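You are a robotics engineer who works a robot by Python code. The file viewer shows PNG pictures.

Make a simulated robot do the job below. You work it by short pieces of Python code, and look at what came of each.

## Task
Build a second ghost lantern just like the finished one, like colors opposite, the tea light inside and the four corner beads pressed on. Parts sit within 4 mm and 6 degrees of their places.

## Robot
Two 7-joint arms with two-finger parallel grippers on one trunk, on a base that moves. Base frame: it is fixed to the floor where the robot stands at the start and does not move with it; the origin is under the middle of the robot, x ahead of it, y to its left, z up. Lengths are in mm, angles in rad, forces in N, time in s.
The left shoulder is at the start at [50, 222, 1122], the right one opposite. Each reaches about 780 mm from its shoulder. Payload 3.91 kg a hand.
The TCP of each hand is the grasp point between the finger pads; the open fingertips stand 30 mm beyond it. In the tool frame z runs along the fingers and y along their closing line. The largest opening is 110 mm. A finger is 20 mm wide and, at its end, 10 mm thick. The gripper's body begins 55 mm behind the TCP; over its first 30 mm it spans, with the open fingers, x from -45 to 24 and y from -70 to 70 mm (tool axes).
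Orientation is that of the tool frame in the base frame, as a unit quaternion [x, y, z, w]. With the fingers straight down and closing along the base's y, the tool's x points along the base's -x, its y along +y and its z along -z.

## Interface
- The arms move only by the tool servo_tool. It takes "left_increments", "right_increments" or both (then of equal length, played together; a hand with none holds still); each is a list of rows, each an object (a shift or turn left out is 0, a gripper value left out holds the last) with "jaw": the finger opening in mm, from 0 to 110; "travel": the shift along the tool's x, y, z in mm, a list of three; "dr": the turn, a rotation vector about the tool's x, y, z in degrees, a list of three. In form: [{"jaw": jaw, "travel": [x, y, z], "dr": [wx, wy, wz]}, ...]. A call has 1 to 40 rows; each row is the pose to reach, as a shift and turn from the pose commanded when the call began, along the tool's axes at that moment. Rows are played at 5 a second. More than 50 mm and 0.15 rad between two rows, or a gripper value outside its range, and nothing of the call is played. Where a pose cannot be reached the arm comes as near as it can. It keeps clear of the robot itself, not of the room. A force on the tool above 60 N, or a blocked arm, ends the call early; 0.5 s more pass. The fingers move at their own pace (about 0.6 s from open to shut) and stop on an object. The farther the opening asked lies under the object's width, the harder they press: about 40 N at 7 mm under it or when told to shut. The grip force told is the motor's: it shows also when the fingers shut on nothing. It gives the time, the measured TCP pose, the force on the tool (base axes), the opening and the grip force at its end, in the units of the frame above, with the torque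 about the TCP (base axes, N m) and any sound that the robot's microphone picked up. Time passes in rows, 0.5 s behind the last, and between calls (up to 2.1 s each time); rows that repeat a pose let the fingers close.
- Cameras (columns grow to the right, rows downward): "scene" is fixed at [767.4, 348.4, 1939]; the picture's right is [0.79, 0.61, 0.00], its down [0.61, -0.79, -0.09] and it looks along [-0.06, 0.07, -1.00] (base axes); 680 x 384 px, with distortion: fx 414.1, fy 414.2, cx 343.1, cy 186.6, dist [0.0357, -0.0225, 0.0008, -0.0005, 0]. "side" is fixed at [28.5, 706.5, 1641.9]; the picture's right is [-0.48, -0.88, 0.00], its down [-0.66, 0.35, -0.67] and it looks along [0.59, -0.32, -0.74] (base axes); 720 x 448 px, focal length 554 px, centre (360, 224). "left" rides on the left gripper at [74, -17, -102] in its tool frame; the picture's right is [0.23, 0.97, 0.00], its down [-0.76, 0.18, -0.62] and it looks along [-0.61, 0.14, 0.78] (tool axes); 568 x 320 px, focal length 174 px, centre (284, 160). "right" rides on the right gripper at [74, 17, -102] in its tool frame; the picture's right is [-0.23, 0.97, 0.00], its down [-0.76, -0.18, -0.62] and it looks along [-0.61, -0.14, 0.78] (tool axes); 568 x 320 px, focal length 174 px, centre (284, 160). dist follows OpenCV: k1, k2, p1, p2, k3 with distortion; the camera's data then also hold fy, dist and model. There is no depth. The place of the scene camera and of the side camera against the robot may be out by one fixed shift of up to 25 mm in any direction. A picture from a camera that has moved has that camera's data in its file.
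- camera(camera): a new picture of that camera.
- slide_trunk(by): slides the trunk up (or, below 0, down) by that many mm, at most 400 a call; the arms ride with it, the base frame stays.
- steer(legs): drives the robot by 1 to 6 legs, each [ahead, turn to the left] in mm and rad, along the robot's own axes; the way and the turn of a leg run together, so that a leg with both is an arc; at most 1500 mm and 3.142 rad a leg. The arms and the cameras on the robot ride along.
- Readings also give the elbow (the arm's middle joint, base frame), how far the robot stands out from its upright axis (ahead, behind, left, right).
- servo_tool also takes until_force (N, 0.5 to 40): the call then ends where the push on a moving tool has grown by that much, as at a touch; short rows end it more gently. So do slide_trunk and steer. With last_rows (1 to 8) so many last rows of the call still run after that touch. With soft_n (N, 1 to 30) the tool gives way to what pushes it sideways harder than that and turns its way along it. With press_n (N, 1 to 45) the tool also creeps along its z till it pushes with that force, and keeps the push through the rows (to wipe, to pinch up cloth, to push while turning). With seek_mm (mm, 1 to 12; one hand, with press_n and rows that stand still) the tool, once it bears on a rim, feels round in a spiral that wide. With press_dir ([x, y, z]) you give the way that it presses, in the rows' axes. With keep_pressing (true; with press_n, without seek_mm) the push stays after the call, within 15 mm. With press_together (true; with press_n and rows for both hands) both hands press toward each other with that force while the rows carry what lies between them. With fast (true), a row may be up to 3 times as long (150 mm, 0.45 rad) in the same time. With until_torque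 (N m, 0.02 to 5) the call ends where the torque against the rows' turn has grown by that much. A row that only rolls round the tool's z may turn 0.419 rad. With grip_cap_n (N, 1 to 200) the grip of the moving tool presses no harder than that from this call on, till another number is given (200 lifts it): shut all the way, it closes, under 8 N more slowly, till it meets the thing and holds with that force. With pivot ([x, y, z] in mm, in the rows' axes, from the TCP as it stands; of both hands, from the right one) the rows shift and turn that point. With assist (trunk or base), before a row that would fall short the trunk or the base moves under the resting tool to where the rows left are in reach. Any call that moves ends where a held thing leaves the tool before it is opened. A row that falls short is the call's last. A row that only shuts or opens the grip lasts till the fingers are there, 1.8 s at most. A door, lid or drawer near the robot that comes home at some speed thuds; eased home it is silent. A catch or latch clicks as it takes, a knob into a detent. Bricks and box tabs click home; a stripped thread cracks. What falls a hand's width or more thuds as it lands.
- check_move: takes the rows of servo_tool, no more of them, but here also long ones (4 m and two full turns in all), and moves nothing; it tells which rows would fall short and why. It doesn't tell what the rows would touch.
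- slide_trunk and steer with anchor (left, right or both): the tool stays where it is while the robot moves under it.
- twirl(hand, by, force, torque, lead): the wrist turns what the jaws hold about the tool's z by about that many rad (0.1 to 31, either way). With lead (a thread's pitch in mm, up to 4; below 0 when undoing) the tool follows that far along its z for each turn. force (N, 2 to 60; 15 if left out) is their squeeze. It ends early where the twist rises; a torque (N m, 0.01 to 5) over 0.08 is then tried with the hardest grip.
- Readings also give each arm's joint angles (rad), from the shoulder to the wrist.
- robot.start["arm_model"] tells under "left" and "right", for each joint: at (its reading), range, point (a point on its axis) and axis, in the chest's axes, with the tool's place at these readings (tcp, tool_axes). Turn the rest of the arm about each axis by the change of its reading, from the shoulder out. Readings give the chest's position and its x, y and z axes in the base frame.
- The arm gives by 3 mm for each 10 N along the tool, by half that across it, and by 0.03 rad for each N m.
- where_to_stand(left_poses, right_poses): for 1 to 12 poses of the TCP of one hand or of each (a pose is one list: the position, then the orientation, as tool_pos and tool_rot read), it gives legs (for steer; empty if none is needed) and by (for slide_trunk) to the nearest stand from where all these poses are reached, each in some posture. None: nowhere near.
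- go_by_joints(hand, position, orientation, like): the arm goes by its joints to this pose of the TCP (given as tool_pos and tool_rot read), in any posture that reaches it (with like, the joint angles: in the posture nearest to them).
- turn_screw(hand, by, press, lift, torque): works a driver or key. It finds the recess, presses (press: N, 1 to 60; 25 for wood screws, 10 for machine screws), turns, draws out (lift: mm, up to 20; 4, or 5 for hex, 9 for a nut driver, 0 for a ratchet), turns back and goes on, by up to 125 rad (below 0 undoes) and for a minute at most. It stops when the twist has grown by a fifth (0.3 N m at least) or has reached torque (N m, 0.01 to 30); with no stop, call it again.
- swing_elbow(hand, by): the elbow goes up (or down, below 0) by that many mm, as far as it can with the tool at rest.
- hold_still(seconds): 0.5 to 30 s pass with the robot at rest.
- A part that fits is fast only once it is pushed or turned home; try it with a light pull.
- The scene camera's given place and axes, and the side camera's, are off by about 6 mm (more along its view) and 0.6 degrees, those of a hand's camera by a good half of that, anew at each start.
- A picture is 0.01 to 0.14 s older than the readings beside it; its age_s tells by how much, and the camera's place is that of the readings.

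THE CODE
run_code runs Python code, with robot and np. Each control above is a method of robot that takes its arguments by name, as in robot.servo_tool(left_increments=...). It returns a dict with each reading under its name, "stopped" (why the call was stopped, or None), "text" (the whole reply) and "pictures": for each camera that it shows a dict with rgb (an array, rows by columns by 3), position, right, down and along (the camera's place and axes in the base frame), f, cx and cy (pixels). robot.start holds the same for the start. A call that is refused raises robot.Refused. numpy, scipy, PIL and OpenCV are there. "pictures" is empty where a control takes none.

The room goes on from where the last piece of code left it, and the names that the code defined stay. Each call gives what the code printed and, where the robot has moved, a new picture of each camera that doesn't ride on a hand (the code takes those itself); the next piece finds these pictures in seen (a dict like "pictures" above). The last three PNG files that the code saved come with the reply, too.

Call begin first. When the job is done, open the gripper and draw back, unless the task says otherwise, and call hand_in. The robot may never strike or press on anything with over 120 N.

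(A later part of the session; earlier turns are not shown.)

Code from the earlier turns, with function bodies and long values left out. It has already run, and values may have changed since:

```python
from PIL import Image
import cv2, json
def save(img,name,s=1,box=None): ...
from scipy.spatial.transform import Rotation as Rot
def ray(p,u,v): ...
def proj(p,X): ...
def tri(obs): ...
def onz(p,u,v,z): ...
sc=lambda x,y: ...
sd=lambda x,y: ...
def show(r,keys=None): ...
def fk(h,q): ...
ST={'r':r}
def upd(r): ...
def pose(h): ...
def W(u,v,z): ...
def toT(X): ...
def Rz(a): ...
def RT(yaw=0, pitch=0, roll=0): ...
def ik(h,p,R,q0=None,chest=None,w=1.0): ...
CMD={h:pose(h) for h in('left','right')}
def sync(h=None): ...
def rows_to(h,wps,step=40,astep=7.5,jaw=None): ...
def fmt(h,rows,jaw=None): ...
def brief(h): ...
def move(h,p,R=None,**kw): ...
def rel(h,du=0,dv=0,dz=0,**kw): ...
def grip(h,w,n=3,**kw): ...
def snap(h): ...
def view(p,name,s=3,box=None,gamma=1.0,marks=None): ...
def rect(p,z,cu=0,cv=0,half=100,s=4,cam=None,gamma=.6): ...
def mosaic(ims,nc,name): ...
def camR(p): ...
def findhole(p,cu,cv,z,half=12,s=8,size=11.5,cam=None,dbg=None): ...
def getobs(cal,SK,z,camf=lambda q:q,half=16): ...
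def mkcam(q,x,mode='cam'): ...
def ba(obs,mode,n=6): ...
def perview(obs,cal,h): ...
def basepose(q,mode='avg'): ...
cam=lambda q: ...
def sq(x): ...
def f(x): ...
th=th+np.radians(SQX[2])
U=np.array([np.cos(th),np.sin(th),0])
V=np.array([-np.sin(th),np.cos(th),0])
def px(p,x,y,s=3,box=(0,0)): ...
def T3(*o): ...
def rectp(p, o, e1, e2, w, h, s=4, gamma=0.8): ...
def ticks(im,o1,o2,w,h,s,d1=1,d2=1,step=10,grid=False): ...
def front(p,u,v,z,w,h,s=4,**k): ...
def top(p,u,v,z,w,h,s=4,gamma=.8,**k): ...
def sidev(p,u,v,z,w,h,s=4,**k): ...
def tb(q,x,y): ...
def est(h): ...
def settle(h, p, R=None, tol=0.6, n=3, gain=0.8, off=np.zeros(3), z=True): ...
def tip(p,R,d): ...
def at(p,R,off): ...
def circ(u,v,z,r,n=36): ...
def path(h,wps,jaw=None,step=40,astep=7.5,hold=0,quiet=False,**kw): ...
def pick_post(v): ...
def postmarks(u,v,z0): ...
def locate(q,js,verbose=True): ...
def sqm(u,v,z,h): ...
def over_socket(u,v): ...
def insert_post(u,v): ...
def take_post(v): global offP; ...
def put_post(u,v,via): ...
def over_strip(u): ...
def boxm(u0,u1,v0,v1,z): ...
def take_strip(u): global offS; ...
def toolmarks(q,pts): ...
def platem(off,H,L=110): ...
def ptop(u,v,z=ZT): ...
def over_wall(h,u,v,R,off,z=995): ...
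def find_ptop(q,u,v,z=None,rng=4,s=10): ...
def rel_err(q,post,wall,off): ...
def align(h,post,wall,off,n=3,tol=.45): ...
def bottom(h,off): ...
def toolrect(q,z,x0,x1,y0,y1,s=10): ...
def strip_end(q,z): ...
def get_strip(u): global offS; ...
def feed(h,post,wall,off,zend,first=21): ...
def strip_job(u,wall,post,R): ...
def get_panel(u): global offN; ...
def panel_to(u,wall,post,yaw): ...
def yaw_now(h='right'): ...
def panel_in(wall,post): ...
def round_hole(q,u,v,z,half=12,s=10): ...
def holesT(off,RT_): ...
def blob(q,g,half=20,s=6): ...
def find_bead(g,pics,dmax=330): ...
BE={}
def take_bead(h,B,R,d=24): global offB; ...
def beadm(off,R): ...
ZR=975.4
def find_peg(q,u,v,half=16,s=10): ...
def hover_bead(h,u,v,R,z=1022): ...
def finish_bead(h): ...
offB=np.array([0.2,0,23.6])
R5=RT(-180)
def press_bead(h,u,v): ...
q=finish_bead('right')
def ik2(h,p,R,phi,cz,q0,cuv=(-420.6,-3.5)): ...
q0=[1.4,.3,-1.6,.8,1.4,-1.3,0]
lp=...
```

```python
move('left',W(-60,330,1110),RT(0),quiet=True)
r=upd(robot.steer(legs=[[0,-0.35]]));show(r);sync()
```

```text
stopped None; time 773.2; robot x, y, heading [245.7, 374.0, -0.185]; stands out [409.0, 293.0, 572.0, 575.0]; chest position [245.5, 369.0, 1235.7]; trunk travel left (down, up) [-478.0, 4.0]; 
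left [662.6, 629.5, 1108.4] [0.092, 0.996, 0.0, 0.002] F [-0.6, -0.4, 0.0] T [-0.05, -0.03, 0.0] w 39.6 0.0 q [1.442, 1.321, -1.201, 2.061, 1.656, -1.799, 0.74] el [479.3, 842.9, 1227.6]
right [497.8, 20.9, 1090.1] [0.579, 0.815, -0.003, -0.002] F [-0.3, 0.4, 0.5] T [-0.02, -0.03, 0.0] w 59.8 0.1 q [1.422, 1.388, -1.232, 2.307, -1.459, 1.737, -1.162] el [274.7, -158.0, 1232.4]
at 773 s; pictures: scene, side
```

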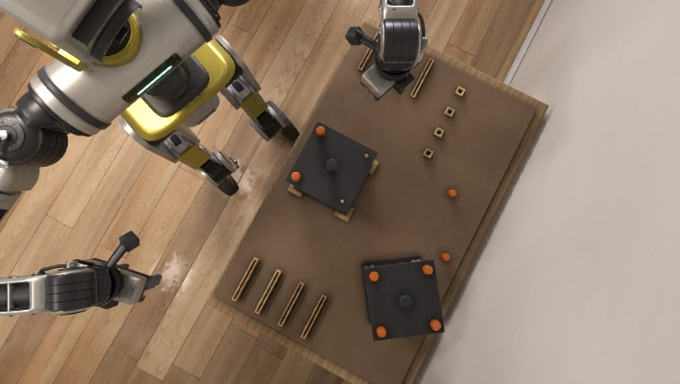

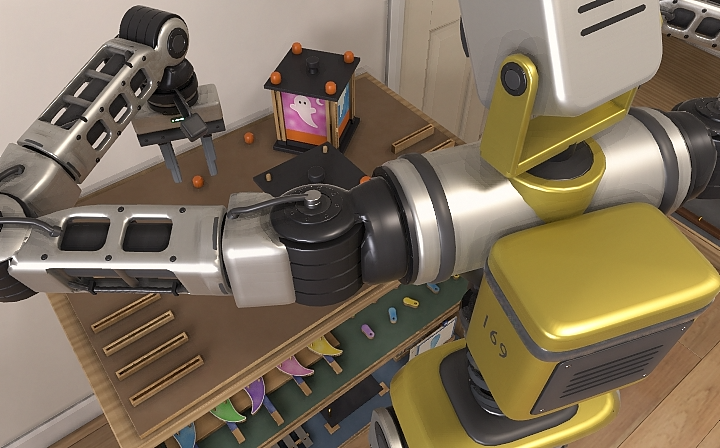

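```python
w=toT(onz(seen['scene'],298,137,100));print('wheel',w,'radius',np.hypot(w[0]+420,w[1]+4))
if np.hypot(w[0]+420,w[1]+4)<255:
    r=upd(robot.steer(legs=[[0,-0.3]]));show(r)
    if not r['stopped']:
        r=upd(robot.steer(legs=[[0,-0.31]]));show(r)
    sync();print(toT(np.array(r['chest position'])),toT(CMD['left'][0]),yaw_now('left'))
```

```text
wheel [-277.1  145.6  100. ] radius 206.88671194518543
stopped None; time 774.8; robot x, y, heading [248.0, 368.2, -0.473]; stands out [409.0, 293.0, 572.0, 576.0]; chest position [245.5, 368.5, 1235.7]; trunk travel left (down, up) [-478.0, 4.0]; 
left [718.8, 499.8, 1108.7] [0.235, 0.972, 0.0, 0.003] F [-0.1, 0.5, 0.1] T [0.0, -0.03, 0.03] w 39.6 0.0 q [1.44, 1.321, -1.201, 2.061, 1.655, -1.799, 0.738] el [602.4, 755.3, 1232.0]
right [387.0, -36.0, 1090.3] [0.692, 0.722, -0.002, -0.002] F [0.4, 0.0, 0.9] T [-0.01, 0.02, -0.02] w 59.8 0.0 q [1.422, 1.389, -1.232, 2.309, -1.459, 1.737, -1.162] el [123.3, -140.8, 1231.6]
stopped None; time 776.3; robot x, y, heading [246.0, 368.9, -0.787]; stands out [410.0, 293.0, 572.0, 576.0]; chest position [245.7, 368.7, 1235.7]; trunk travel left (down, up) [-478.0, 4.0]; 
left [736.5, 346.7, 1108.8] [0.384, 0.923, 0.0, 0.002] F [0.1, 0.0, -0.1] T [0.01, -0.04, 0.01] w 39.6 0.2 q [1.44, 1.321, -1.199, 2.059, 1.655, -1.799, 0.738] el [702.5, 625.8, 1230.5]
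right [254.1, -58.8, 1089.7] [0.795, 0.606, -0.001, -0.001] F [0.6, 0.3, 1.5] T [0.01, 0.04, -0.02] w 59.8 0.1 q [1.422, 1.389, -1.23, 2.309, -1.459, 1.735, -1.162] el [-29.6, -80.2, 1230.9]
[-419.93   -3.71 1235.7 ] [  60.76 -105.27 1108.8 ] -54.54140740510971
at 776 s; pictures: scene, side
```

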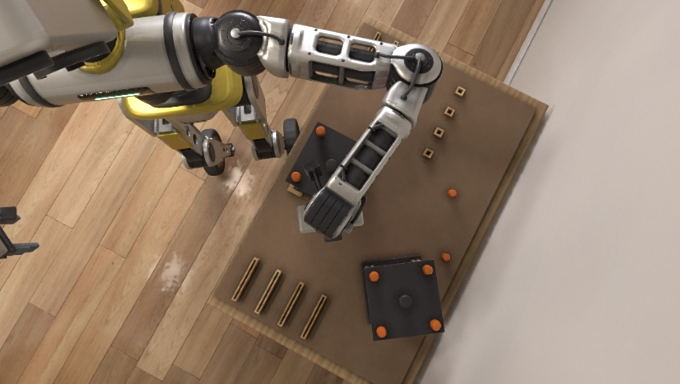

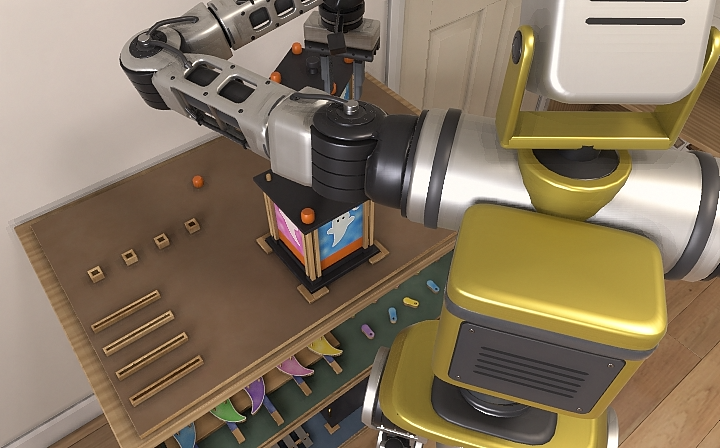

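```python
pk=[]
for (u,v,yaw) in((95,-110,-54.5),(120,-40,0),(120,60,0),(80,0,-90)):
    move('left',W(u,v,1060),RT(yaw),hold=3,jaw=100);pk.append(snap('left'))
ims=[]
for (u,v) in((60,60),(60,-60)):
    for qq in pk: ims.append(top(qq,u,v,986,30,30,12,gamma=.7))
mosaic(ims,4,'a.png')
move('left',W(200,120,1130),RT(-55),jaw=44)
r=upd(robot.slide_trunk(by=-55));show(r);sync()
```

```text
left t=777.4 T=[  96.41 -112.16 1060.4 ] err=[ 1.41 -2.16  0.4 ] rerr=[ 0.    0.   -0.25] F=[-0.31 -0.05  0.7 ] Tq=[-0.02  0.01 -0.01] w=99.7 g=0.0 
left t=779.7 T=[ 120.68  -39.95 1058.  ] err=[ 0.68  0.05 -2.  ] rerr=[-0.12 -0.1  -0.07] F=[-1.09  0.18  0.6 ] Tq=[-0.01  0.02 -0.03] w=99.7 g=0.1 
left t=781.0 T=[ 120.57   62.03 1060.2 ] err=[0.57 2.03 0.2 ] rerr=[-0.01 -0.11 -0.19] F=[ 0.71 -0.02 -0.1 ] Tq=[ 0.01 -0.02 -0.02] w=99.7 g=0.1 
left t=784.1 T=[  79.92    1.13 1061.1 ] err=[-0.08  1.13  1.1 ] rerr=[-0.01 -0.16 -0.12] F=[-0.48  0.18  0.2 ] Tq=[-0.03  0.    0.  ] w=99.7 g=0.1 
left t=785.6 T=[ 201.3   120.78 1130.  ] err=[1.3  0.78 0.  ] rerr=[-0.33  0.34 -0.16] F=[ 0.13 -0.43 -0.6 ] Tq=[-0.01 -0.02  0.01] w=43.6 g=0.2 
stopped None; time 786.7; robot x, y, heading [245.9, 368.8, -0.787]; stands out [369.0, 293.0, 632.0, 576.0]; chest position [245.5, 369.3, 1182.4]; trunk travel left (down, up) [-423.0, 59.0]; 
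left [837.7, 592.5, 1075.0] [0.39, 0.921, -0.002, 0.0] F [-0.7, -0.3, -0.4] T [0.03, -0.02, -0.01] w 43.6 0.1 q [1.36, 1.862, -1.157, 1.684, 1.66, -1.773, -0.173] el [598.1, 740.4, 1203.8]
right [253.5, -59.2, 1035.5] [0.795, 0.606, -0.001, -0.001] F [0.1, 0.7, -0.4] T [-0.01, 0.01, 0.01] w 59.8 0.1 q [1.426, 1.391, -1.243, 2.311, -1.463, 1.728, -1.162] el [-29.3, -80.7, 1179.0]
at 787 s; pictures: scene, side, a.png
```

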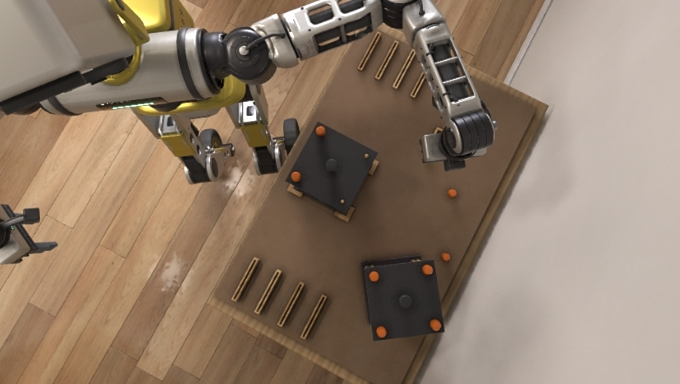

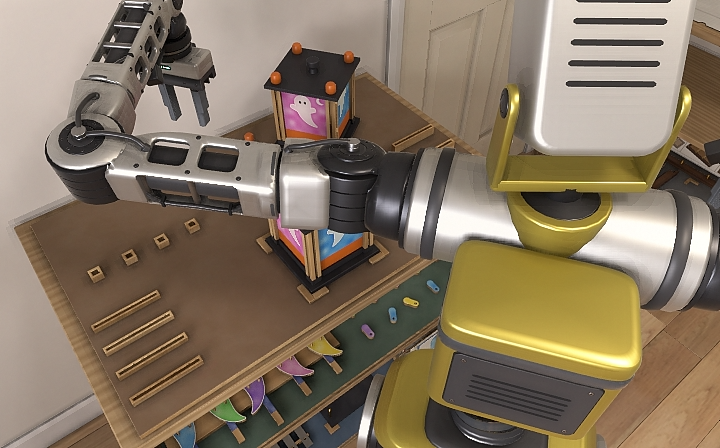

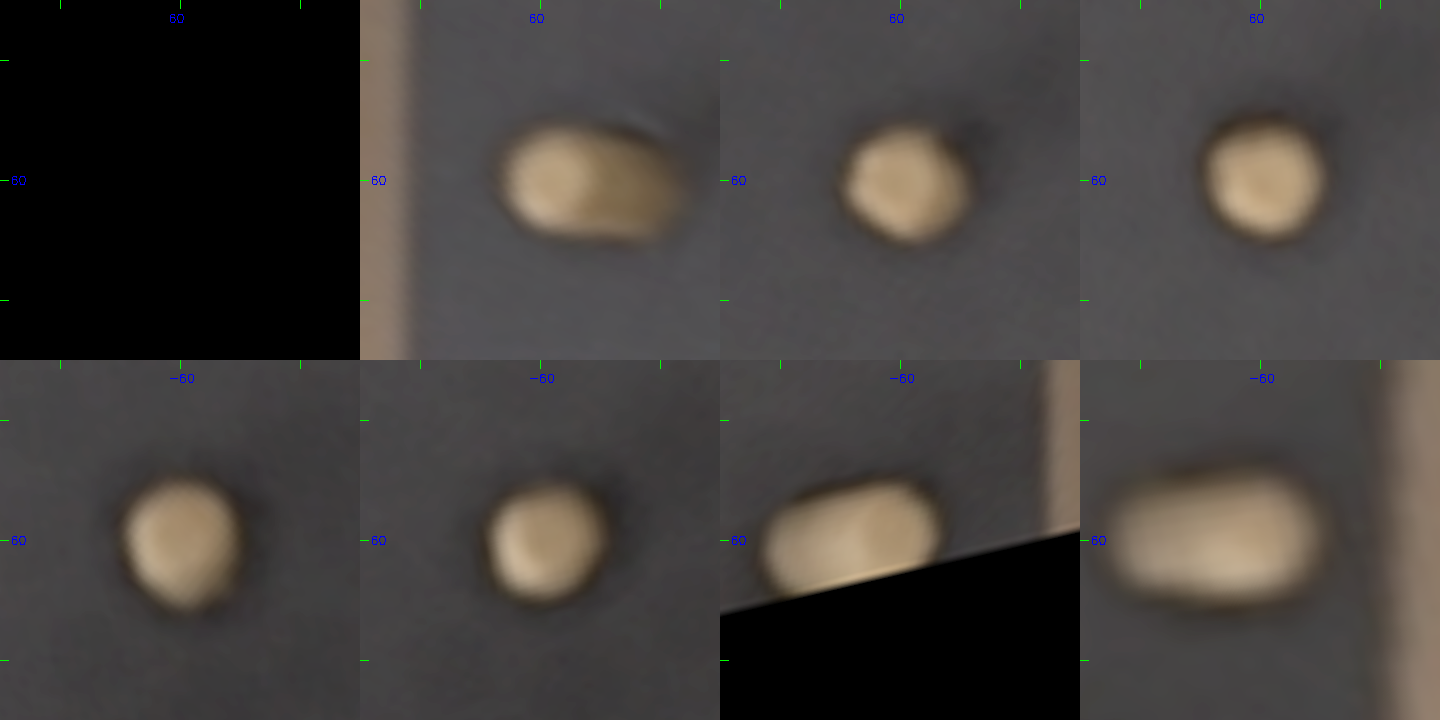

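```python
R2=RT(-55)
w2=[(W(306.3,108,1000),R2),(W(306.3,108,875),R2)]
print(robot.check_move(left_increments=fmt('left',rows_to('left',w2+[(W(306.3,108,835),R2)])))['text'][-300:])
path('left',w2,step=25,hold=3);print(ST['r']['left_joint angles'],toT(ST['r']['left_elbow']))
q=snap('left');b=blob(q,BE[2]);print(toT(onz(b[3][0],b[3][1],b[3][2],811.2)),b[1])
view(q,'a.png',3);
```

```text
every row is in reach
left t=789.7 T=[306.15 107.54 874.1 ] err=[-0.15 -0.46 -0.9 ] rerr=[ 0.26 -0.03  0.2 ] F=[ 0.54 -0.39  0.6 ] Tq=[0.04 0.   0.01] w=43.6 g=0.1 
[1.007, 1.459, -1.375, 1.033, 1.707, -1.227, -0.463] [  52.82  217.22 1157.9 ]
[306.48 108.34 811.2 ] 422.1388888888889
at 790 s; pictures: scene, side, a.png
```

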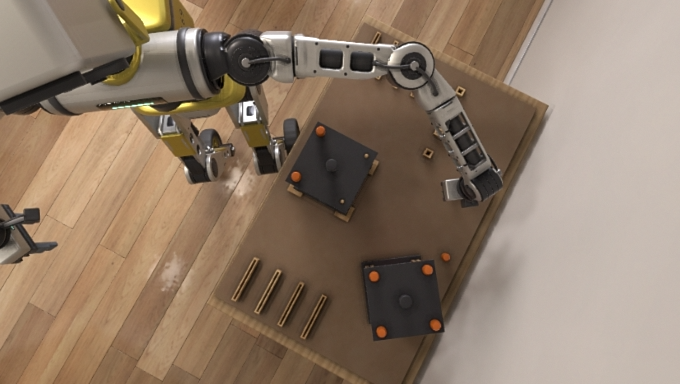

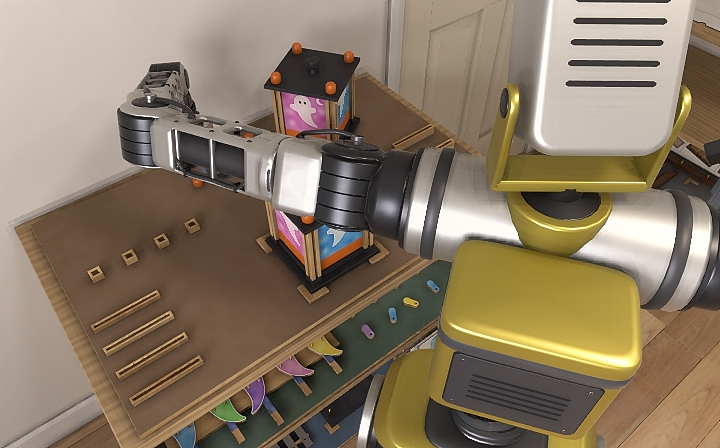

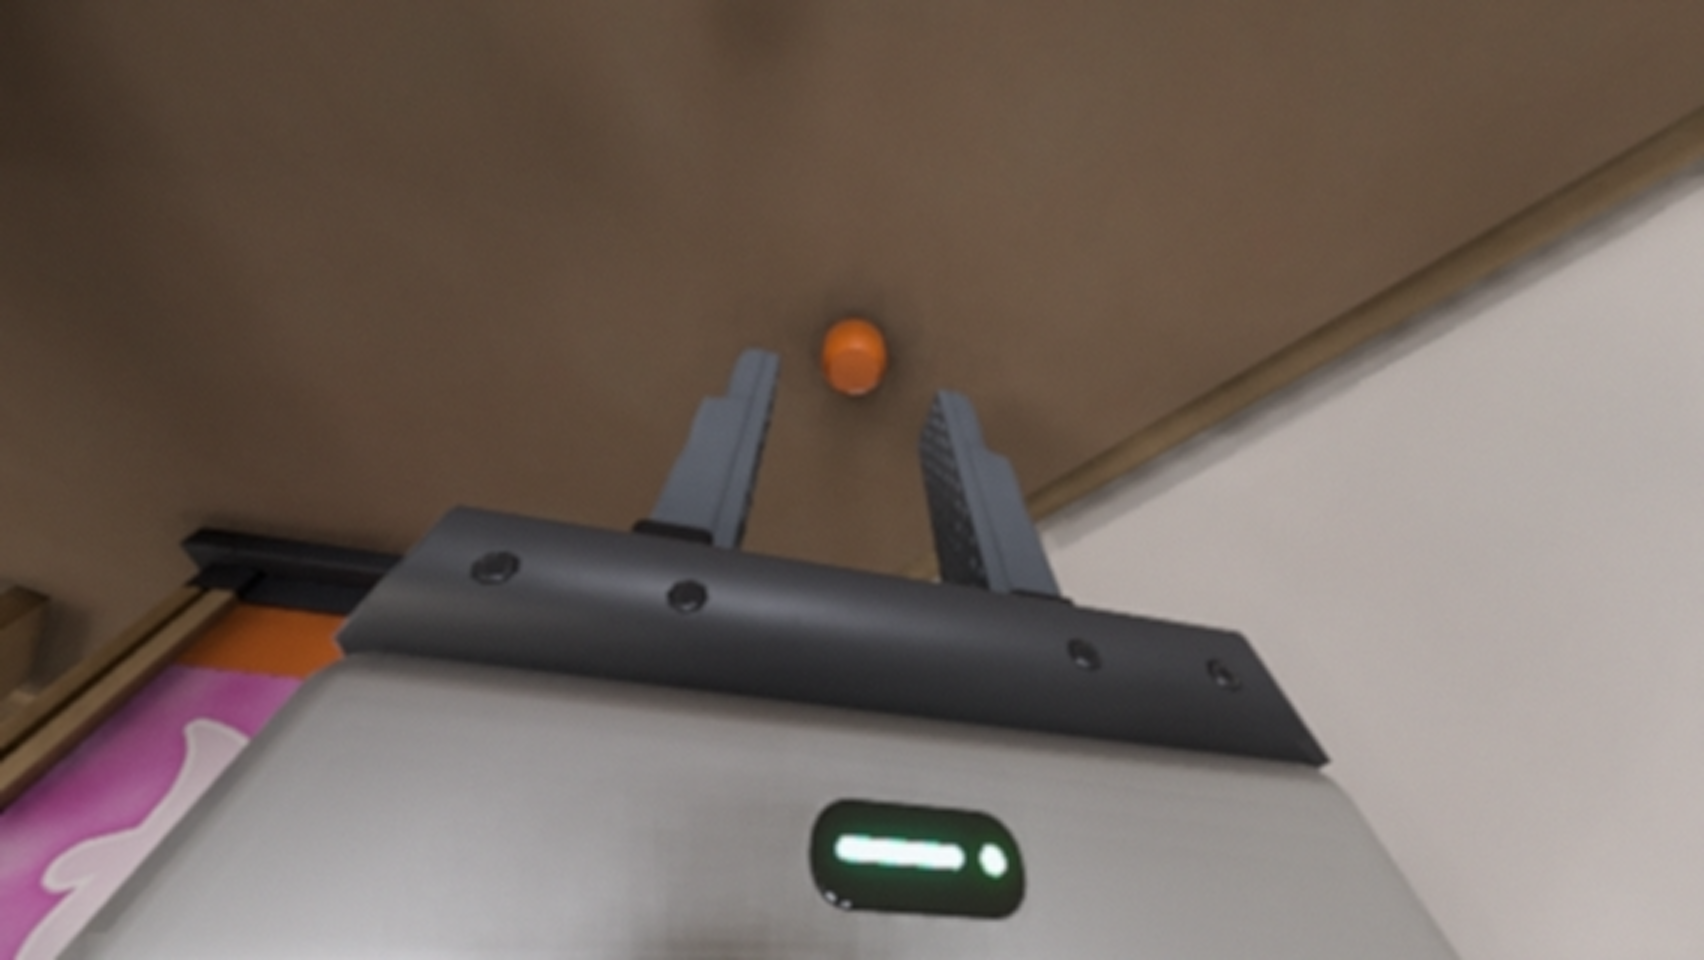

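```python
BE[2]=np.array([306.4,108.2,811.2])
qs=take_bead('left',BE[2],R2)
mosaic([view(x,None,9,(255,105,315,165),marks=toolmarks(x,beadm(offB,R2))) for x in qs],3,'a.png')
path('left',[(W(280,100,1070),R2),(W(80,-50,1075),R2)],quiet=True)
q,pg,im=hover_bead('left',60.3,-60.3,R2,z=1028)
mosaic([im,top(q,60,-60,986,32,32,10,gamma=.7)],2,'b.png')
```

```text
left t=792.2 T=[305.5  109.17 834.9 ] err=[-0.9   0.97 -0.3 ] rerr=[0.32 0.07 0.2 ] F=[ 0.36  0.35 -0.7 ] Tq=[-0.02 -0.02 -0.01] w=43.6 g=0.1 
settled 1 miss [-0.07  0.35  0.45]
left t=794.4 T=[307.74 107.99 834.8 ] err=[-0.01  0.26 -0.56] rerr=[0.16 0.04 0.2 ] F=[ 0.62  0.1  -0.1 ] Tq=[ 0.01 -0.01 -0.02] w=19.4 g=39.7 
pose says [ 0.49  0.21 23.77]
picture says [ 0.01 -0.42 23.67] 434.3333333333333
left t=795.7 T=[308.68 109.36 874.7 ] err=[ 0.93  1.62 -0.66] rerr=[ 0.26 -0.03  0.2 ] F=[-0.15 -0.28 -1.  ] Tq=[0.   0.03 0.01] w=19.4 g=40.0 
left t=799.5 T=[  61.01  -60.11 1049.2 ] err=[ 0.42  0.6  -2.57] rerr=[0.22 0.13 0.2 ] F=[ 0.46 -0.89  0.1 ] Tq=[0.   0.02 0.01] w=19.4 g=39.8 
settled 2 miss [ 0.06  1.04 -0.76]
peg [ 58.9 -58.7] 0.36
at 801 s; pictures: scene, side, a.png, b.png
```

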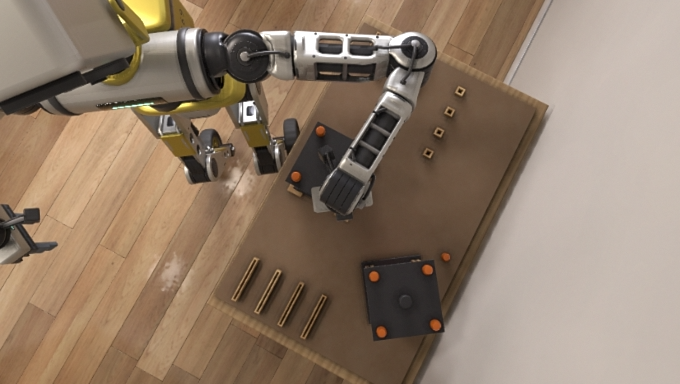

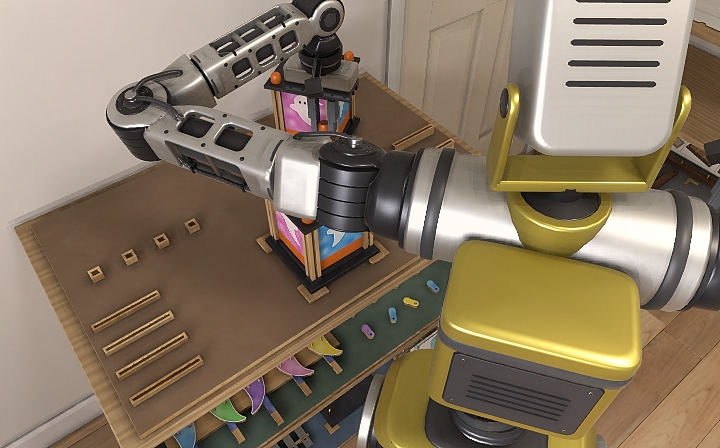

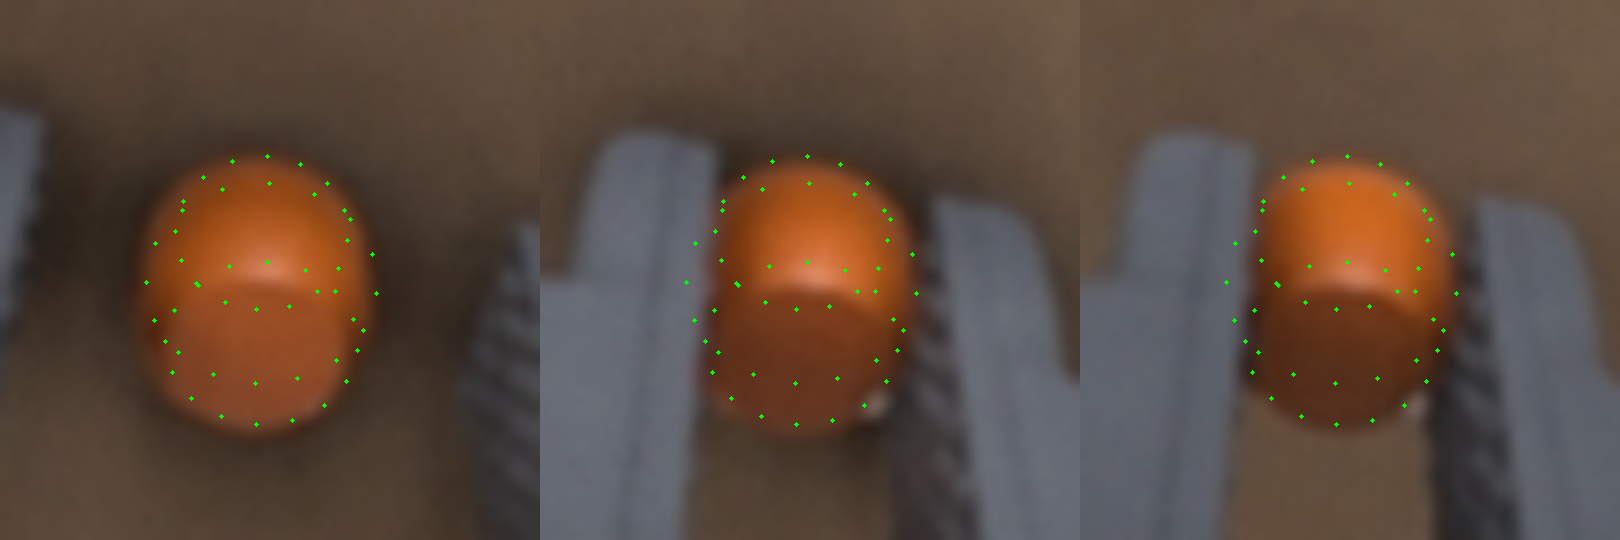

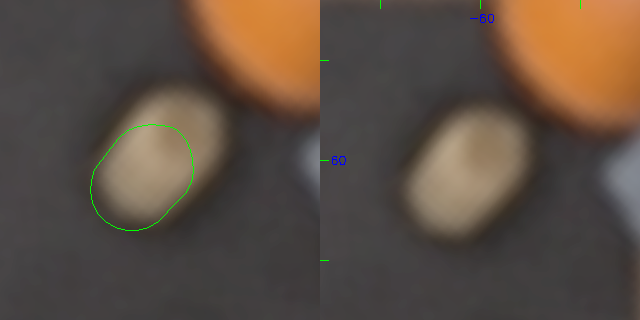

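```python
offB[0]=-0.1
b,q,r=press_bead('left',60.3,-60.2)
i1=view(q,None,16,(262,112,304,160),gamma=.5,marks=np.vstack([proj(cam(q),circ(60.3,-60.2,ZR,4.6,16)),toolmarks(q,beadm(offB,R2)[16:32])]))
Image.fromarray(i1).save('a.png')
if b[2]<986.5:
    q=finish_bead('left');view(q,'b.png',6,(210,30,360,170),gamma=.7)
```

```text
settled 2 miss [ 1.49 -0.14  1.02]
left t=809.0 T=[  60.94  -58.68 1008.1 ] err=[ 0.81 -0.2   0.  ] rerr=[ 0.19 -0.12  0.2 ] F=[-0.11 -1.3   1.2 ] Tq=[-0.01 -0.02  0.01] w=19.4 g=40.3 stopped in row 20 (left hand): the force on the tool changed by as much as was asked; the commanded pose now lies on the row's line, as far along as the tool got heard: snap
bottom [ 60.24 -59.45 984.37]
left t=810.0 T=[  59.61  -58.76 1007.5 ] err=[-0.52 -0.29  4.4 ] rerr=[-0.15 -0.45  0.35] F=[ 0.33 -1.07 10.9 ] Tq=[-0.01 -0.04  0.01] w=19.4 g=39.5 
left t=811.9 T=[  60.3   -58.27 1006.8 ] err=[ 0.17  0.21 -0.8 ] rerr=[ 0.04 -0.16  0.25] F=[-0.07  0.21 -0.8 ] Tq=[0.   0.03 0.01] w=40.3 g=0.1
at 813 s; pictures: scene, side, a.png, b.png
```

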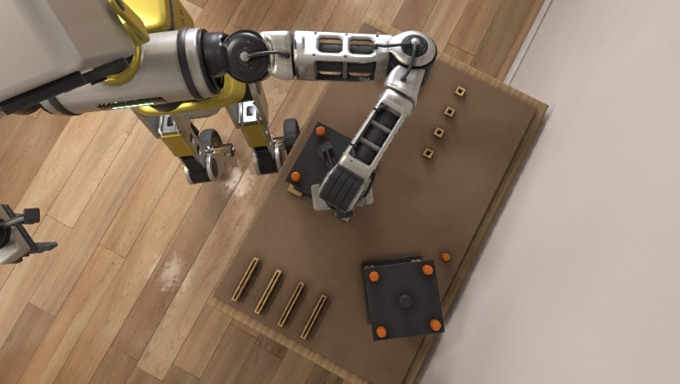

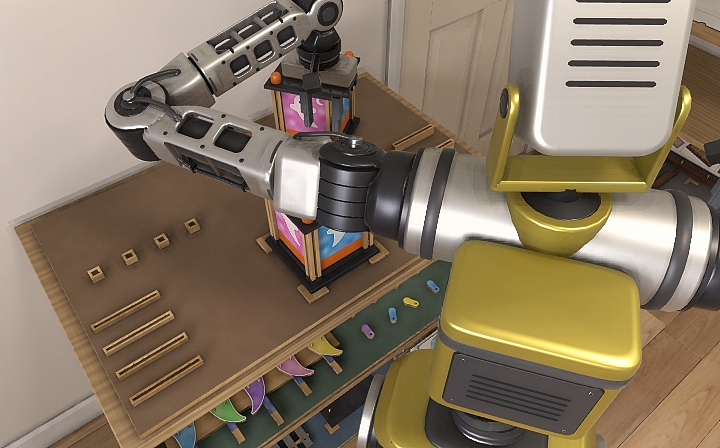

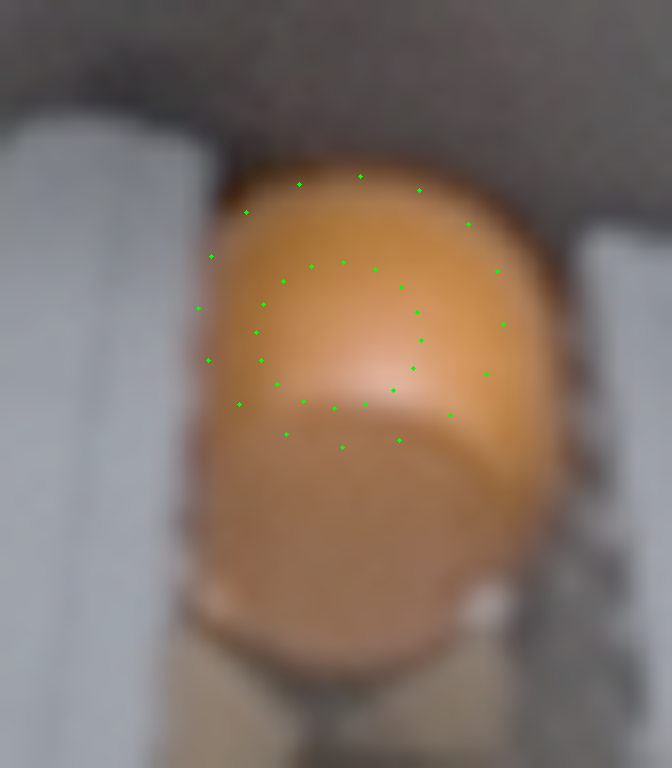

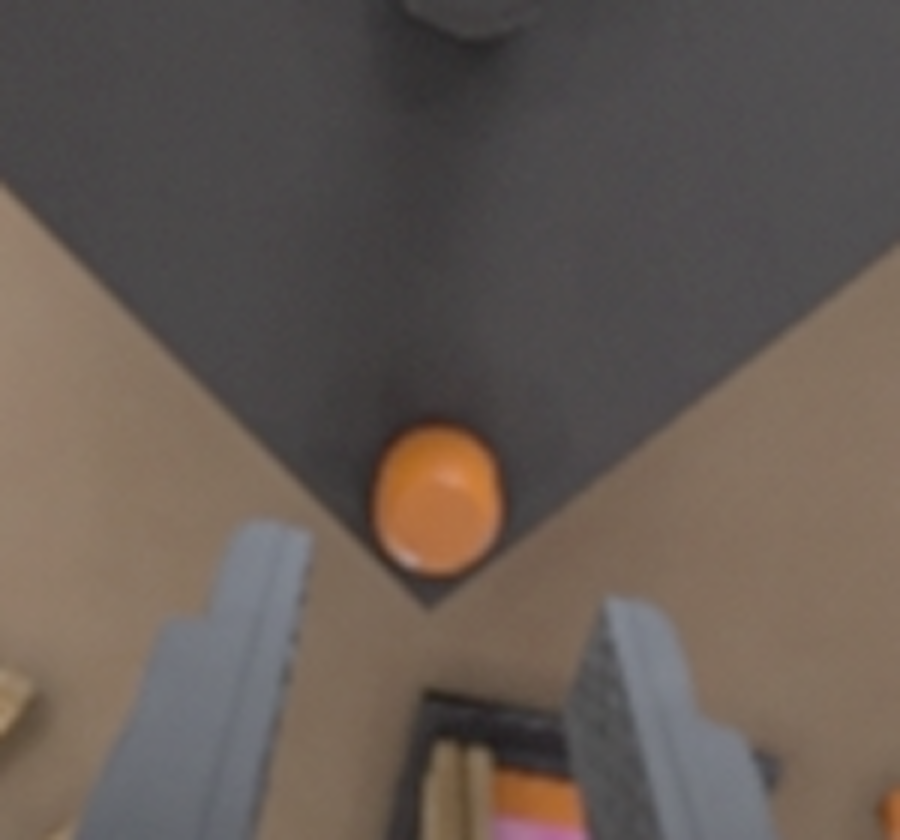

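```python
R3=RT(-55,22);o3=np.array([2.5,0,25.]);B3=W(*BE[3]);lv=-np.cos(np.radians(55))*U+np.sin(np.radians(55))*V
P3=at(B3,R3,o3)
pre=P3-R3[:,2]*130+lv*20
w3=[(W(130,20,1085),RT(-55,0)),(W(270,70,1060),RT(-55,15)),(pre,R3)]
print(toT(P3),toT(pre))
print(robot.check_move(left_increments=fmt('left',rows_to('left',w3+[(P3,R3)])))['text'][-400:])
path('left',w3,step=25,hold=3,jaw=42);print(ST['r']['left_joint angles'],toT(ST['r']['left_elbow']))
q=snap('left');b=blob(q,BE[3]);print(toT(onz(b[3][0],b[3][1],b[3][2],811.2)),b[1])
view(q,'a.png',3);
```

```text
[361.49 -47.27 835.39] [322.09   9.   955.92]
every row is in reach
left t=817.7 T=[322.33  10.21 955.2 ] err=[ 0.24  1.21 -0.72] rerr=[0.36 0.18 0.14] F=[ 0.33 -0.46  0.3 ] Tq=[0.01 0.02 0.01] w=42.4 g=0.1 
[1.011, 1.531, -1.159, 1.279, 1.702, -1.061, -0.302] [  49.93  233.51 1171.9 ]
[367.12 -54.34 811.2 ] 476.75
at 818 s; pictures: scene, side, a.png
```

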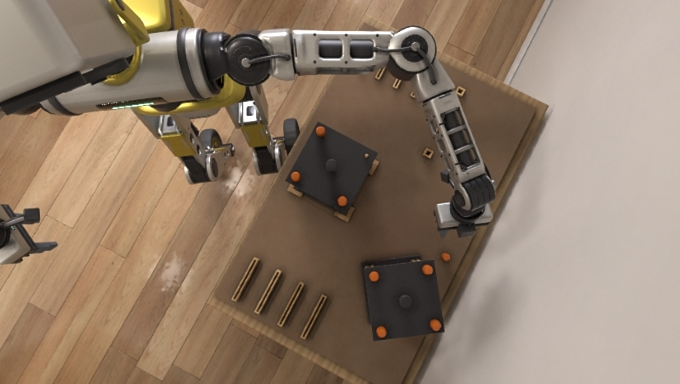

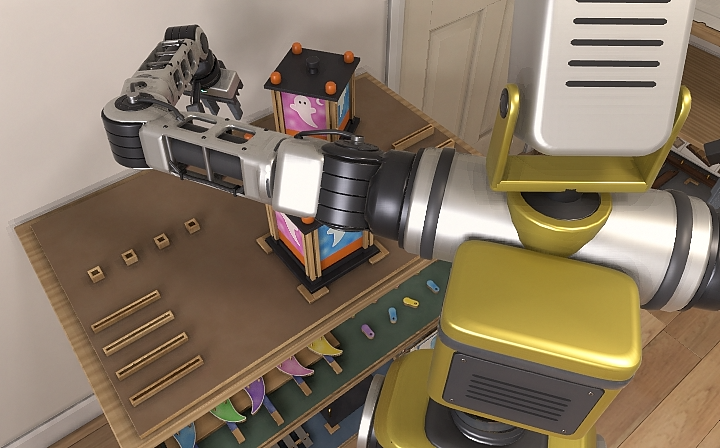

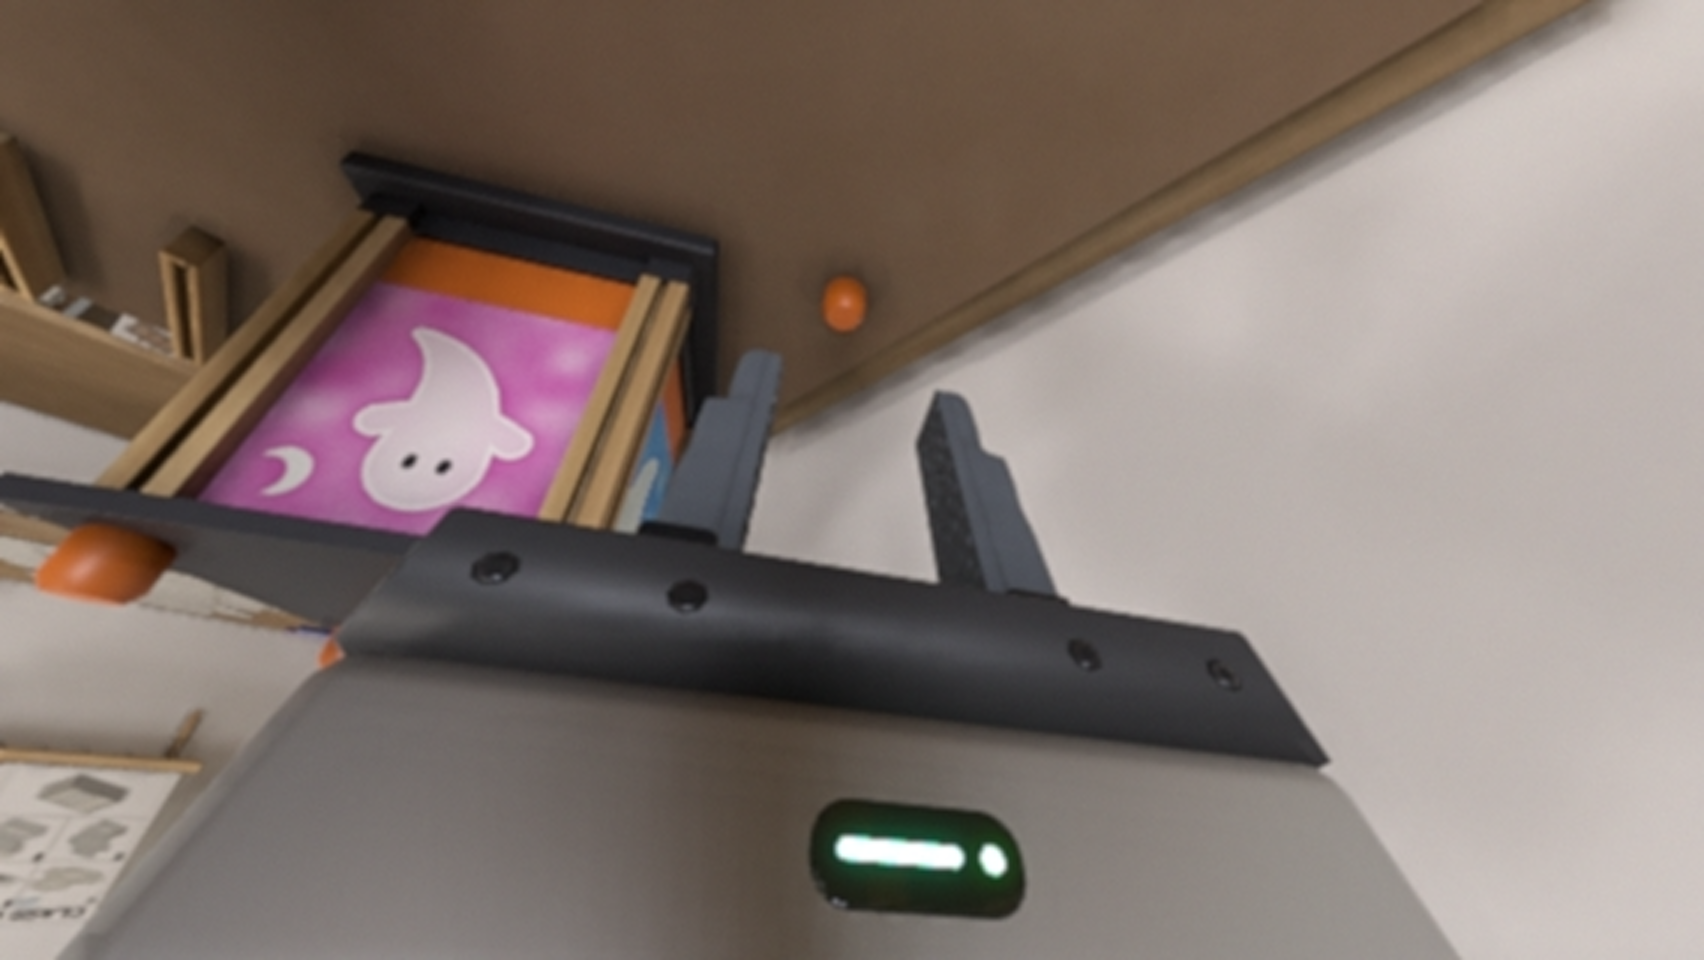

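```python
qposter=q
BE[3]=np.array([366.3,-53.6,811.2]);P3=at(W(*BE[3]),R3,o3)
r=move('left',P3-R3[:,2]*35,R3,step=6,until_force=3);print(ST['r']['left_joint angles'],toT(ST['r']['left_elbow']))
upd(robot.hold_still(seconds=.6))
q=snap('left');b=blob(q,BE[3]);X=toT(onz(b[3][0],b[3][1],b[3][2],811.2));print(X,b[1])
view(q,'a.png',3);
```

```text
left t=822.3 T=[355.23 -37.37 867.2 ] err=[ 0.49 -0.29 -0.57] rerr=[0.36 0.18 0.14] F=[ 0.07  0.39 -0.6 ] Tq=[0. 0. 0.] w=42.4 g=0.0 
[1.025, 1.22, -1.274, 0.894, 1.731, -0.935, -0.438] [  74.11  157.05 1129.9 ]
[366.33 -53.46 811.2 ] 453.52777777777777
at 823 s; pictures: scene, side, a.png
```

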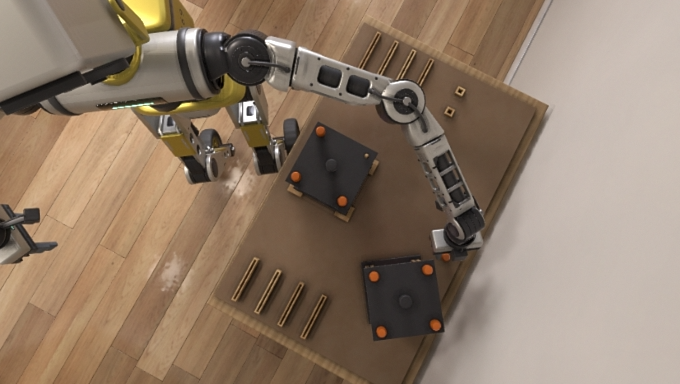

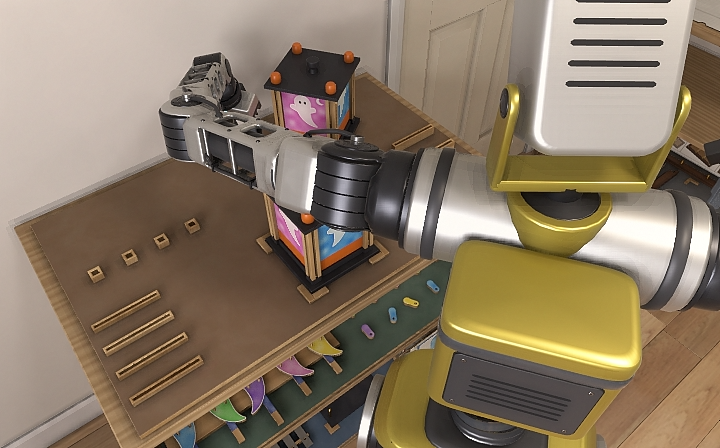

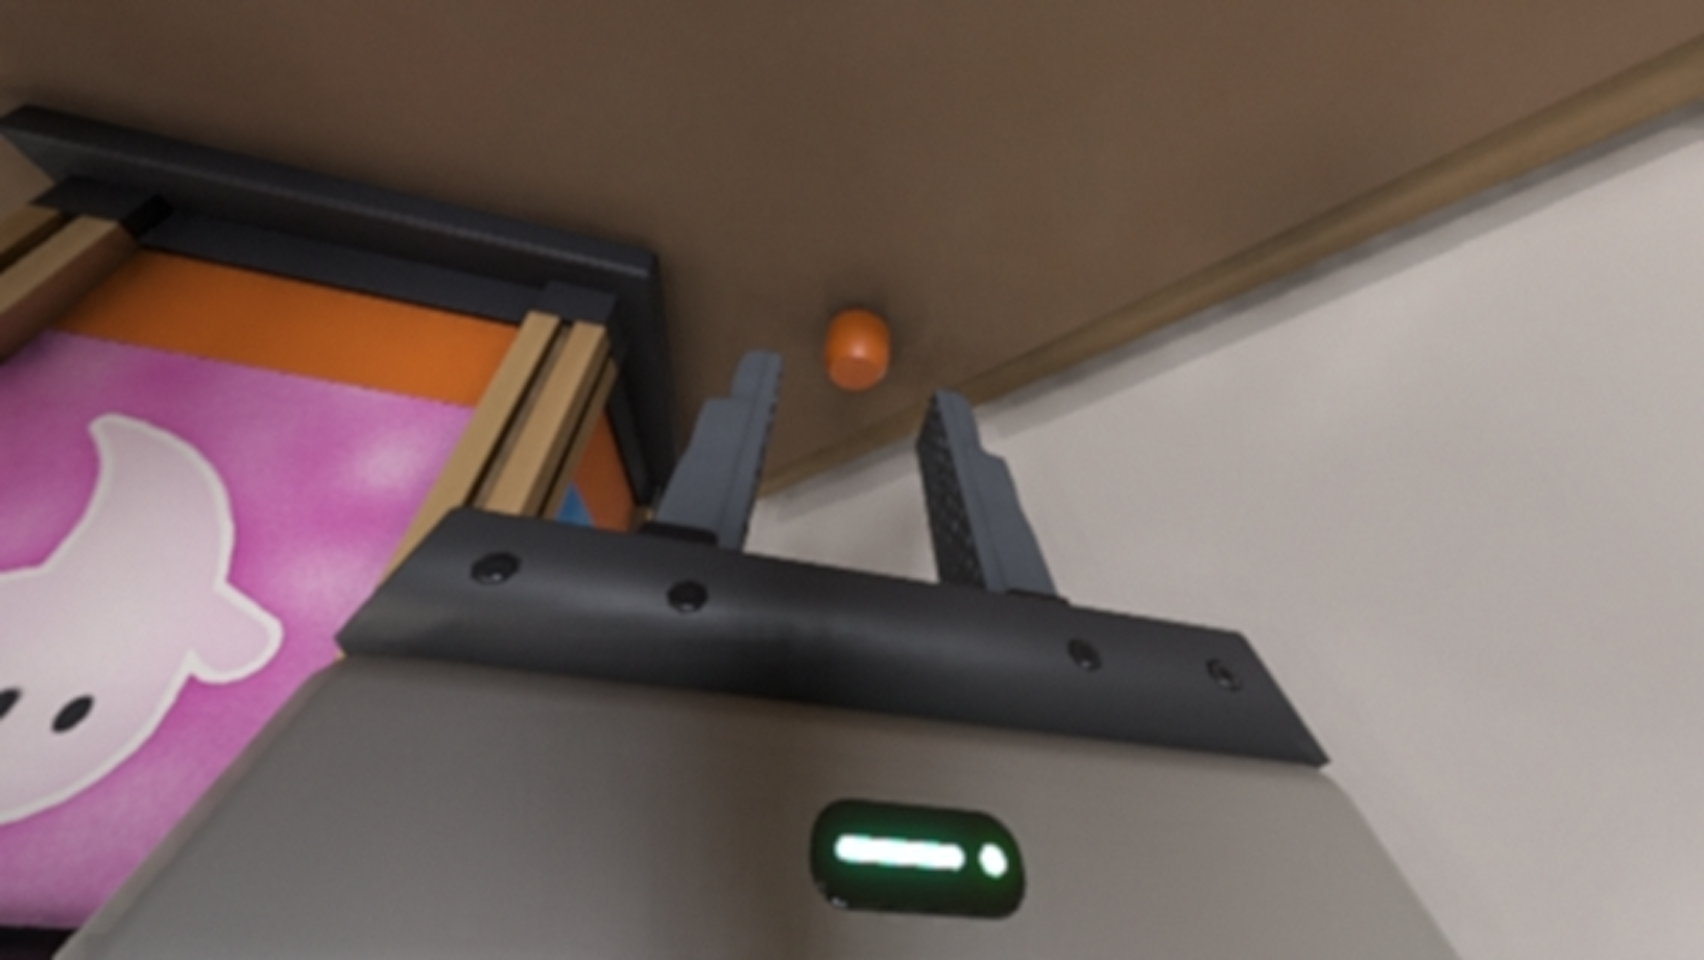

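```python
B=np.array([366.3,-53.5,811.2])
r=move('left',at(W(*B),R3,o3),R3,step=3,until_force=3);assert not r['stopped']
q=settle('left',W(*B),off=o3);print(toT(ST['r']['left_elbow']))
b=blob(q,B)
grip('left',0,n=6,grip_cap_n=45);assert 17<ST['r']['left_width']<24
e,Re,qg=est('left');offB=Re.T@(W(*B)-e);print('pose says',offB)
if b is not None:
    p_,R_=basepose(q);X=toT(onz(b[3][0],b[3][1],b[3][2],B[2]));print('picture says',R_.T@(W(*X)-p_),b[1])
offB[1]=0
move('left',CMD['left'][0]-R3[:,2]*40,step=8,hold=1)
ql=snap('left')
mosaic([view(x,None,9,(255,100,315,160),marks=toolmarks(x,beadm(offB,R3))) for x in (q,qg,ql)],3,'a.png')
```

```text
left t=825.8 T=[363.21 -45.48 835.7 ] err=[0.95 2.25 0.38] rerr=[0.36 0.18 0.14] F=[0.38 0.44 0.  ] Tq=[-0.01 -0.02  0.03] w=42.4 g=0.1 
settled 2 miss [0.48 0.29 0.3 ]
[  76.4   126.68 1105.7 ]
left t=828.5 T=[362.1  -48.54 835.8 ] err=[-0.3   0.01  1.18] rerr=[0.36 0.18 0.14] F=[ 0.05 -0.31  0.3 ] Tq=[ 0.    0.   -0.01] w=19.5 g=40.1 
pose says [ 2.99  0.86 24.96]
picture says [ 4.12  0.83 23.95] 446.8055555555556
left t=830.1 T=[353.12 -34.8  871.8 ] err=[-0.69  1.48  0.09] rerr=[0.36 0.18 0.14] F=[-0.81  0.03  0.  ] Tq=[-0.   -0.01  0.02] w=19.5 g=40.0
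at 830 s; pictures: scene, side, a.png
```

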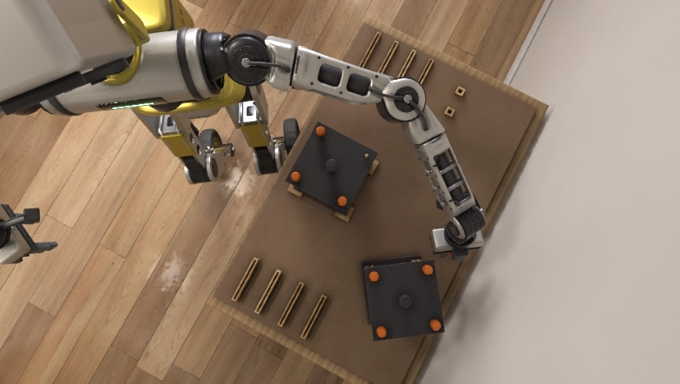

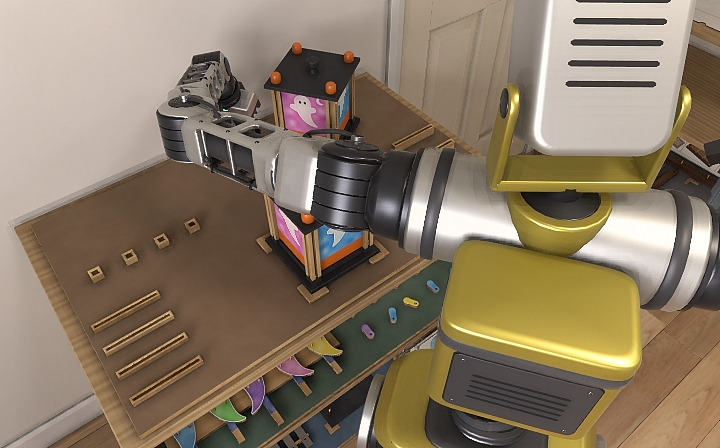

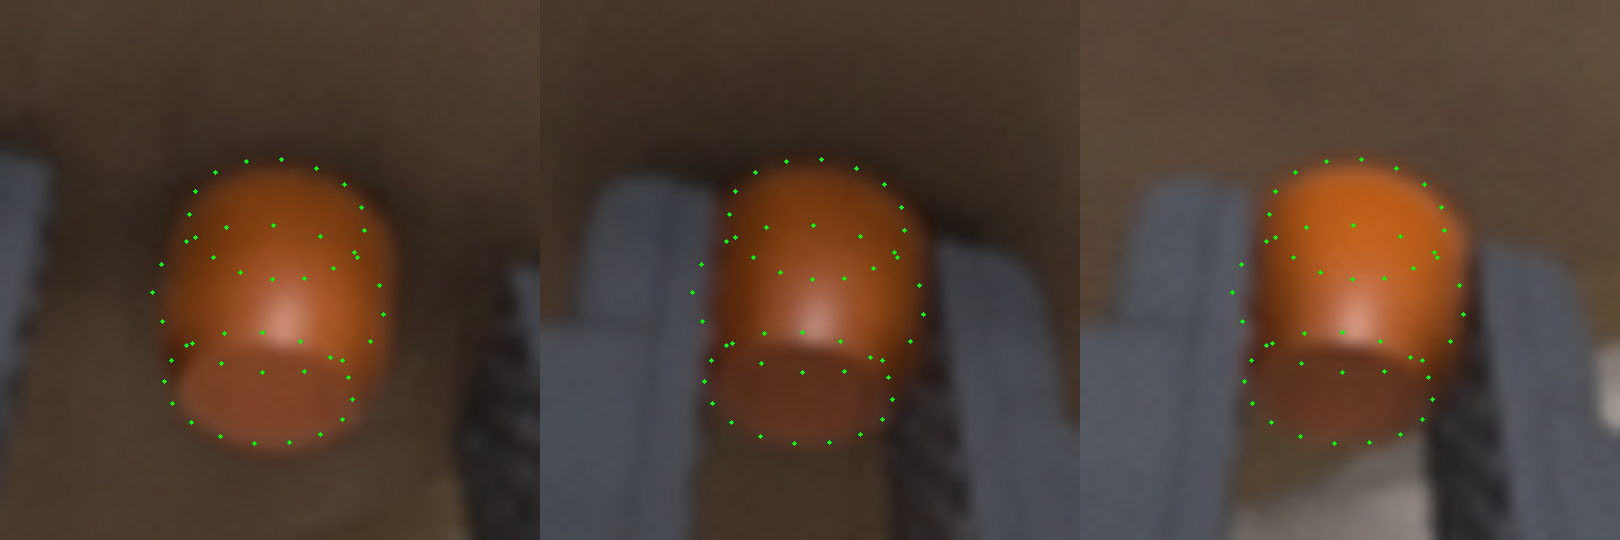

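```python
offB=np.array([2.7,0,24.6]);R6=RT(-110,22)
w=[(pre,R3),(W(270,80,1060),R3),(W(130,90,1075),RT(-90,22)),(at(W(60,59.5,1045),R6,offB),R6)]
print(robot.check_move(left_increments=fmt('left',rows_to('left',w+[(at(W(60,59.5,985),R6,offB),R6)])))['text'][-400:])
path('left',w,step=25,quiet=True)
q,pg,im=hover_bead('left',60,59.5,R6,z=1022);print(ST['r']['left_joint angles'],toT(ST['r']['left_elbow']))
im=top(q,60,60,988,40,40,14,gamma=.7)
o=toT(cam(q)['position'])
for zz,rr in((988,3),(ZR,4.5)):
    for a in np.linspace(0,6.28,20):
        X=o+(988-o[2])/(zz-o[2])*(np.array([60+rr*np.cos(a),59.5+rr*np.sin(a),zz])-o);cv2.circle(im,(int((20-(X[1]-60))*14),int((20-(X[0]-60))*14)),1,(0,255,0),-1)
Image.fromarray(im).save('a.png')
```

```text
every row is in reach
left t=835.6 T=[  60.59   64.01 1045.2 ] err=[-1.7  -1.79 -0.62] rerr=[0.29 0.23 0.25] F=[-0.31  0.56 -0.1 ] Tq=[ 0.01 -0.    0.03] w=19.5 g=39.9 
settled 2 miss [ 0.92 -0.47 -0.17]
peg [58.  56.1] 0.38
[1.344, 2.201, -1.309, 2.192, 2.044, -1.344, -0.997] [ -92.67  357.66 1224.6 ]
at 837 s; pictures: scene, side, a.png
```

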